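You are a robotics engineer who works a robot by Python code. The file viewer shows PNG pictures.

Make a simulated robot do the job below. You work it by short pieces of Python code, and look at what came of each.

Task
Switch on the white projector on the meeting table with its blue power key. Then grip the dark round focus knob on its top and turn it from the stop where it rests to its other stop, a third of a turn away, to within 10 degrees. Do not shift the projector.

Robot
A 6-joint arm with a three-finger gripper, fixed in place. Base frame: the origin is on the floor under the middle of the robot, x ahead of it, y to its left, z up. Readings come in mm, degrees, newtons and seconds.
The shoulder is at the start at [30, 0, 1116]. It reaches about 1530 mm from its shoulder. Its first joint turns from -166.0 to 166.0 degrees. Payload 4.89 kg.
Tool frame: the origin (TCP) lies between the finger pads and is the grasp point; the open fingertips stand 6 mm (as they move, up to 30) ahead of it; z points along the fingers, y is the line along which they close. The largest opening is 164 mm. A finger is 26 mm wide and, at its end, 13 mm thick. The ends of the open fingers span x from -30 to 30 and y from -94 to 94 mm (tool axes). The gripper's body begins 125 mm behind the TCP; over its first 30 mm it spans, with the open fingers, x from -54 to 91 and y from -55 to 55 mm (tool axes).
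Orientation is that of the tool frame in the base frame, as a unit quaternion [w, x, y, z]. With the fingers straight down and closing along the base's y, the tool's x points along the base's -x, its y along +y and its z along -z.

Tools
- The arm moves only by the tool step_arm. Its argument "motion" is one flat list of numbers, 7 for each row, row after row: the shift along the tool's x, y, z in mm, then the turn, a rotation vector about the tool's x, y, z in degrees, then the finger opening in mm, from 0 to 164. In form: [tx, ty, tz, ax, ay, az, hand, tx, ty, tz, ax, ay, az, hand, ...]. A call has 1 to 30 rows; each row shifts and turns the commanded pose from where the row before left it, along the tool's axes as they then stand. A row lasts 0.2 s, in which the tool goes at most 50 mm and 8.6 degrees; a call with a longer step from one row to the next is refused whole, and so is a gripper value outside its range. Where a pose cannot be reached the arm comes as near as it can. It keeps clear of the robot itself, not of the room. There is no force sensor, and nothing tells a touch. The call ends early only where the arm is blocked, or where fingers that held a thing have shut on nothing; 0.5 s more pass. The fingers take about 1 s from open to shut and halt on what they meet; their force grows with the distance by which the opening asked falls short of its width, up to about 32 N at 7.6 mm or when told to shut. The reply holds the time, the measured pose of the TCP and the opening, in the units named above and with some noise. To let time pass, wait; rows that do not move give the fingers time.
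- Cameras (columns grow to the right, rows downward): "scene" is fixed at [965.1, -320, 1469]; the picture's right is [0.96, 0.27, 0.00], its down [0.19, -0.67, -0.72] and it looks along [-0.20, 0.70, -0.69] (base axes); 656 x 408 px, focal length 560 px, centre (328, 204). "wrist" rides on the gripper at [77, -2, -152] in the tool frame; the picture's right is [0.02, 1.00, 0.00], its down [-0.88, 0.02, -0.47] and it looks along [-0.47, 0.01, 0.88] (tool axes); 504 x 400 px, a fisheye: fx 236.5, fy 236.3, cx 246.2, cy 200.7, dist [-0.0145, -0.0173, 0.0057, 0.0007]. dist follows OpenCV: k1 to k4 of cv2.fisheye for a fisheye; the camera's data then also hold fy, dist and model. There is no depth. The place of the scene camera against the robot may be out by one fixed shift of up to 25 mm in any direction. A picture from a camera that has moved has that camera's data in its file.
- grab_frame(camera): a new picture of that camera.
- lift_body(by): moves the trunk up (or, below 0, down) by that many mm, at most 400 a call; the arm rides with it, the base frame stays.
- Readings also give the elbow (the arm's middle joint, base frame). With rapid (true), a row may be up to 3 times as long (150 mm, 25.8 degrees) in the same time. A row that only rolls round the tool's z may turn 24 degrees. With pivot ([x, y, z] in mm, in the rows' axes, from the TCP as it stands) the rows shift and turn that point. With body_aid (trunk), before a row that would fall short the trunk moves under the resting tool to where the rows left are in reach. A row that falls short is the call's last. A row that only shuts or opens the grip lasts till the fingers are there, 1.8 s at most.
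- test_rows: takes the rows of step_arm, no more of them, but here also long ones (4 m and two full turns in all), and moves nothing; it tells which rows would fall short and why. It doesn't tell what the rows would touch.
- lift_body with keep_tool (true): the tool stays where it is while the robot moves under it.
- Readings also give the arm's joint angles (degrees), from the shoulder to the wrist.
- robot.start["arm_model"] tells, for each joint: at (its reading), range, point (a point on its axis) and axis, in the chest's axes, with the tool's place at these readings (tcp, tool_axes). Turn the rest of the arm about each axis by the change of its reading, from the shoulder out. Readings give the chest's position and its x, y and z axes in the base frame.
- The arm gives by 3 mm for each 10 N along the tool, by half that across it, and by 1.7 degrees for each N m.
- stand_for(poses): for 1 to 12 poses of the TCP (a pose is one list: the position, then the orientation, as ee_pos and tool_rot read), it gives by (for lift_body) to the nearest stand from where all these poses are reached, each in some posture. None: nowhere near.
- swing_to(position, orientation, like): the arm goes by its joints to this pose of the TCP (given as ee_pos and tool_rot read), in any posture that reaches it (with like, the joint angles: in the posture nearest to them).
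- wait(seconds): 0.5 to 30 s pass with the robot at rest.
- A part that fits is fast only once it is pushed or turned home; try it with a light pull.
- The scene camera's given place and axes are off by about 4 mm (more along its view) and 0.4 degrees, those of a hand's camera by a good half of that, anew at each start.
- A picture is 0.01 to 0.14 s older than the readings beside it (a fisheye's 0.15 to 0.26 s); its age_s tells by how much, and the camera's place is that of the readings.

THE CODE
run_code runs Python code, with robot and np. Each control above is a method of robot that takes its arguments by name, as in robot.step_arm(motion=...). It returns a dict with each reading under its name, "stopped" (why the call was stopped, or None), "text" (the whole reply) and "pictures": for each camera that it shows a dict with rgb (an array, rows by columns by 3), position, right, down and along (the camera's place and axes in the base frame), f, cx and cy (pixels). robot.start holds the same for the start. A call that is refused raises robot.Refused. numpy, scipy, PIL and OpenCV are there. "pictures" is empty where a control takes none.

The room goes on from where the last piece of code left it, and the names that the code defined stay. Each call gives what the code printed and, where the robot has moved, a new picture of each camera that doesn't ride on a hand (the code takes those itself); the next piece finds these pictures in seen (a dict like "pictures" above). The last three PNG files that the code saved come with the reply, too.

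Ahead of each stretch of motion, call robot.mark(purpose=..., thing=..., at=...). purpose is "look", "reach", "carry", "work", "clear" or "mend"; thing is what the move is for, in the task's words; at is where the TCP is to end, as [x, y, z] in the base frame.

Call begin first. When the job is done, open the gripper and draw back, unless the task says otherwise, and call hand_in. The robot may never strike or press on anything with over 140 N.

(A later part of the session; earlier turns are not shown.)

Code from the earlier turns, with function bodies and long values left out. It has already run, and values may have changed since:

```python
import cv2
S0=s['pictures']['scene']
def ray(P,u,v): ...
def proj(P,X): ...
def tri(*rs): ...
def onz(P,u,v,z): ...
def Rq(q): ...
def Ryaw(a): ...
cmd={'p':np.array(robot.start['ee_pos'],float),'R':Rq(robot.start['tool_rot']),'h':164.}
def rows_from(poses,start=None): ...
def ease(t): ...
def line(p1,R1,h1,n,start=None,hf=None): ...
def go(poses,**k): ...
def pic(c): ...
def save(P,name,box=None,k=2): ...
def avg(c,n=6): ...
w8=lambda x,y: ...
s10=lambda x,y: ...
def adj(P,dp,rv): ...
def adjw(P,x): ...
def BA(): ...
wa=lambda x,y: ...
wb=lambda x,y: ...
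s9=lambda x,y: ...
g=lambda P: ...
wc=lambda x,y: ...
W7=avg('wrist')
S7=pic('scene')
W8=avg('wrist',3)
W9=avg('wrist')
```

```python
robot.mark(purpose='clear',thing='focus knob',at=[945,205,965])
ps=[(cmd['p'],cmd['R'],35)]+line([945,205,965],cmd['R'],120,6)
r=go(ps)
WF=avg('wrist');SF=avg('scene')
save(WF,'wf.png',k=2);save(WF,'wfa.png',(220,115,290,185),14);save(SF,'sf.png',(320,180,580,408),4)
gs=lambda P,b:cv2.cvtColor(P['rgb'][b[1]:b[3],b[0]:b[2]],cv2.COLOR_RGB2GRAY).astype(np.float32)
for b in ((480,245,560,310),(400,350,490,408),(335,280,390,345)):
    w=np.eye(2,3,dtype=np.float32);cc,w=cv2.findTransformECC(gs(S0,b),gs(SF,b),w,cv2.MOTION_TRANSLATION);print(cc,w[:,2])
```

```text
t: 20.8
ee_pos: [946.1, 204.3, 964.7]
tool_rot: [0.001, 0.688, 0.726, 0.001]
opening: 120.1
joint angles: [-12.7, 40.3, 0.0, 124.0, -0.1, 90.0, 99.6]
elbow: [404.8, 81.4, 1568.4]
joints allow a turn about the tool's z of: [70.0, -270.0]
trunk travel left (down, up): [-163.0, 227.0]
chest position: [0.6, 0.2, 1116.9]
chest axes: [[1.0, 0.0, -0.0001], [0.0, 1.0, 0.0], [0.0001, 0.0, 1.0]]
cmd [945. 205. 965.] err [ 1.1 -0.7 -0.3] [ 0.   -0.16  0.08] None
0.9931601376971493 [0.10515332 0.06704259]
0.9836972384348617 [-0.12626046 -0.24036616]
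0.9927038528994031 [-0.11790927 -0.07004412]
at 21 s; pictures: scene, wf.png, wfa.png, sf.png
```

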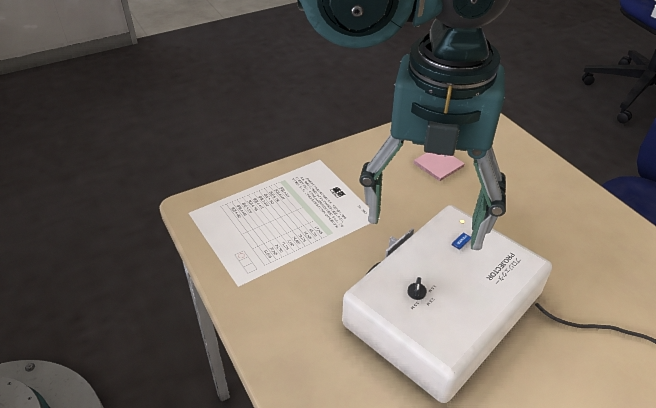

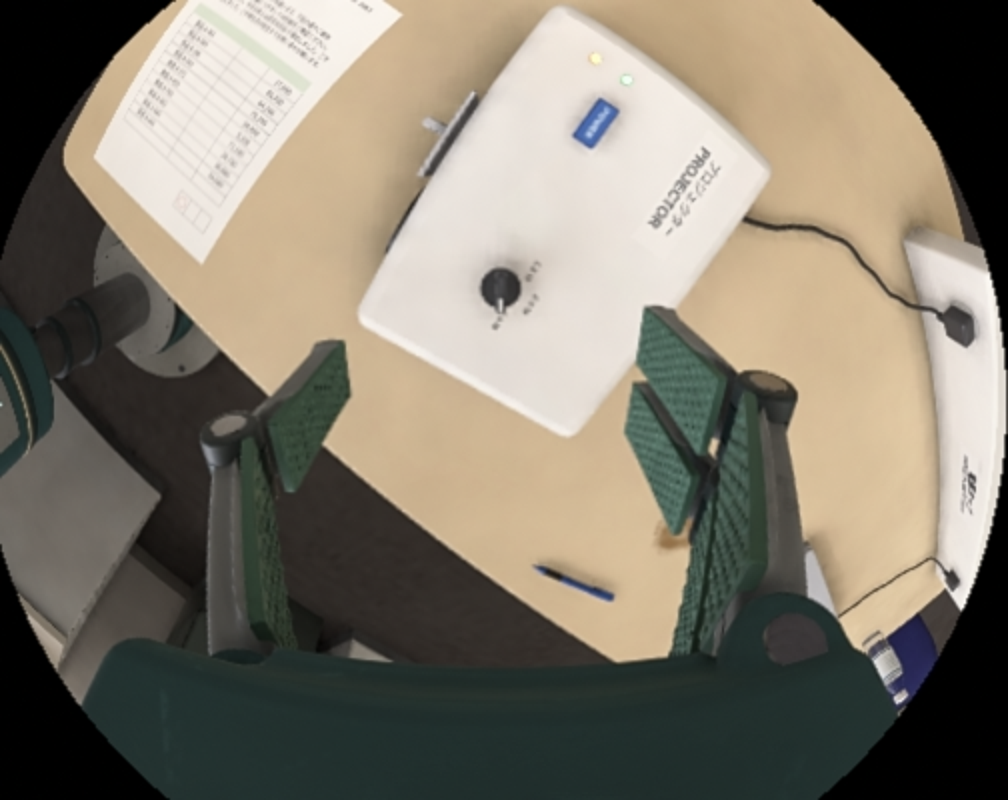

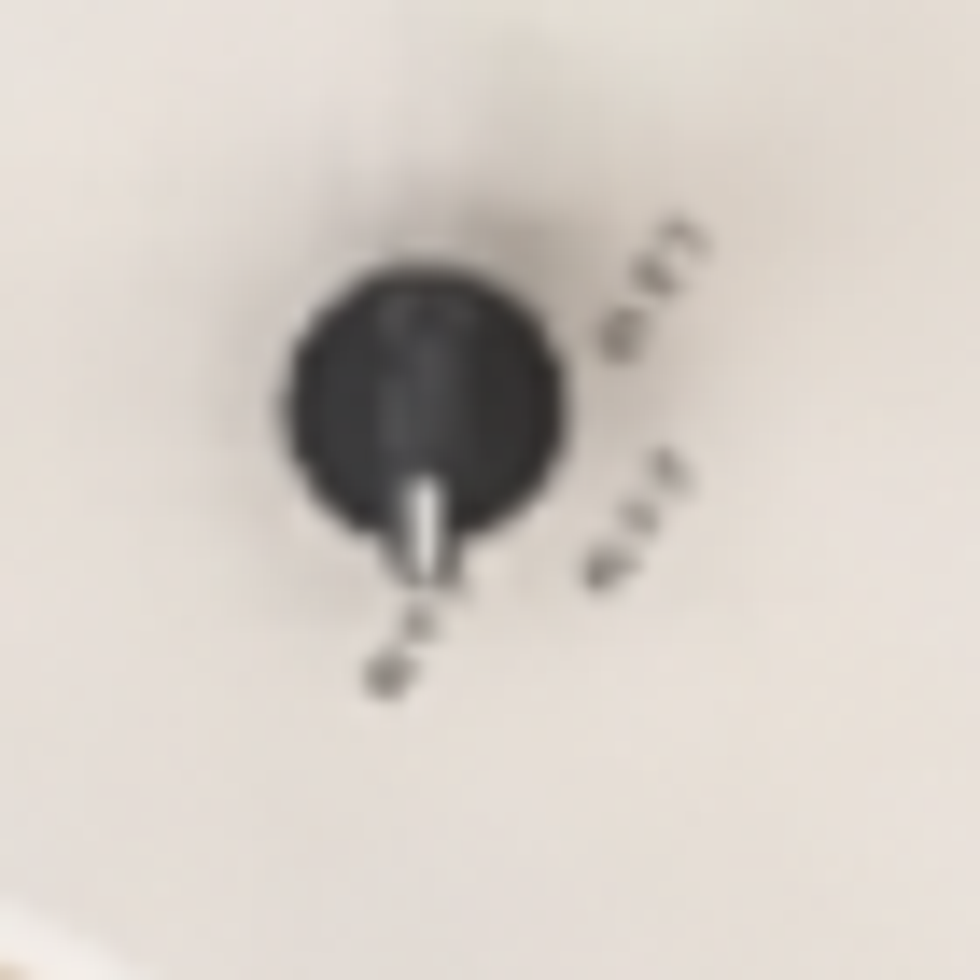

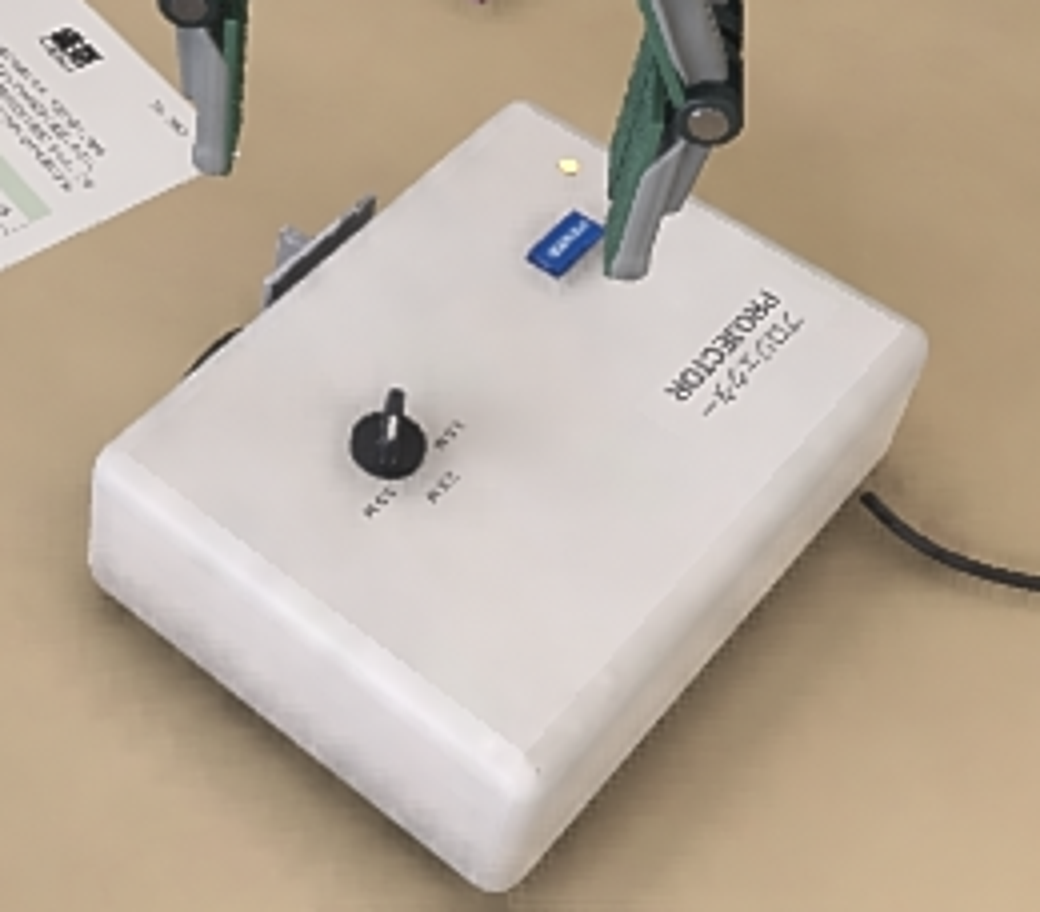

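Request:
hand_in()

```text
Handed in.
```

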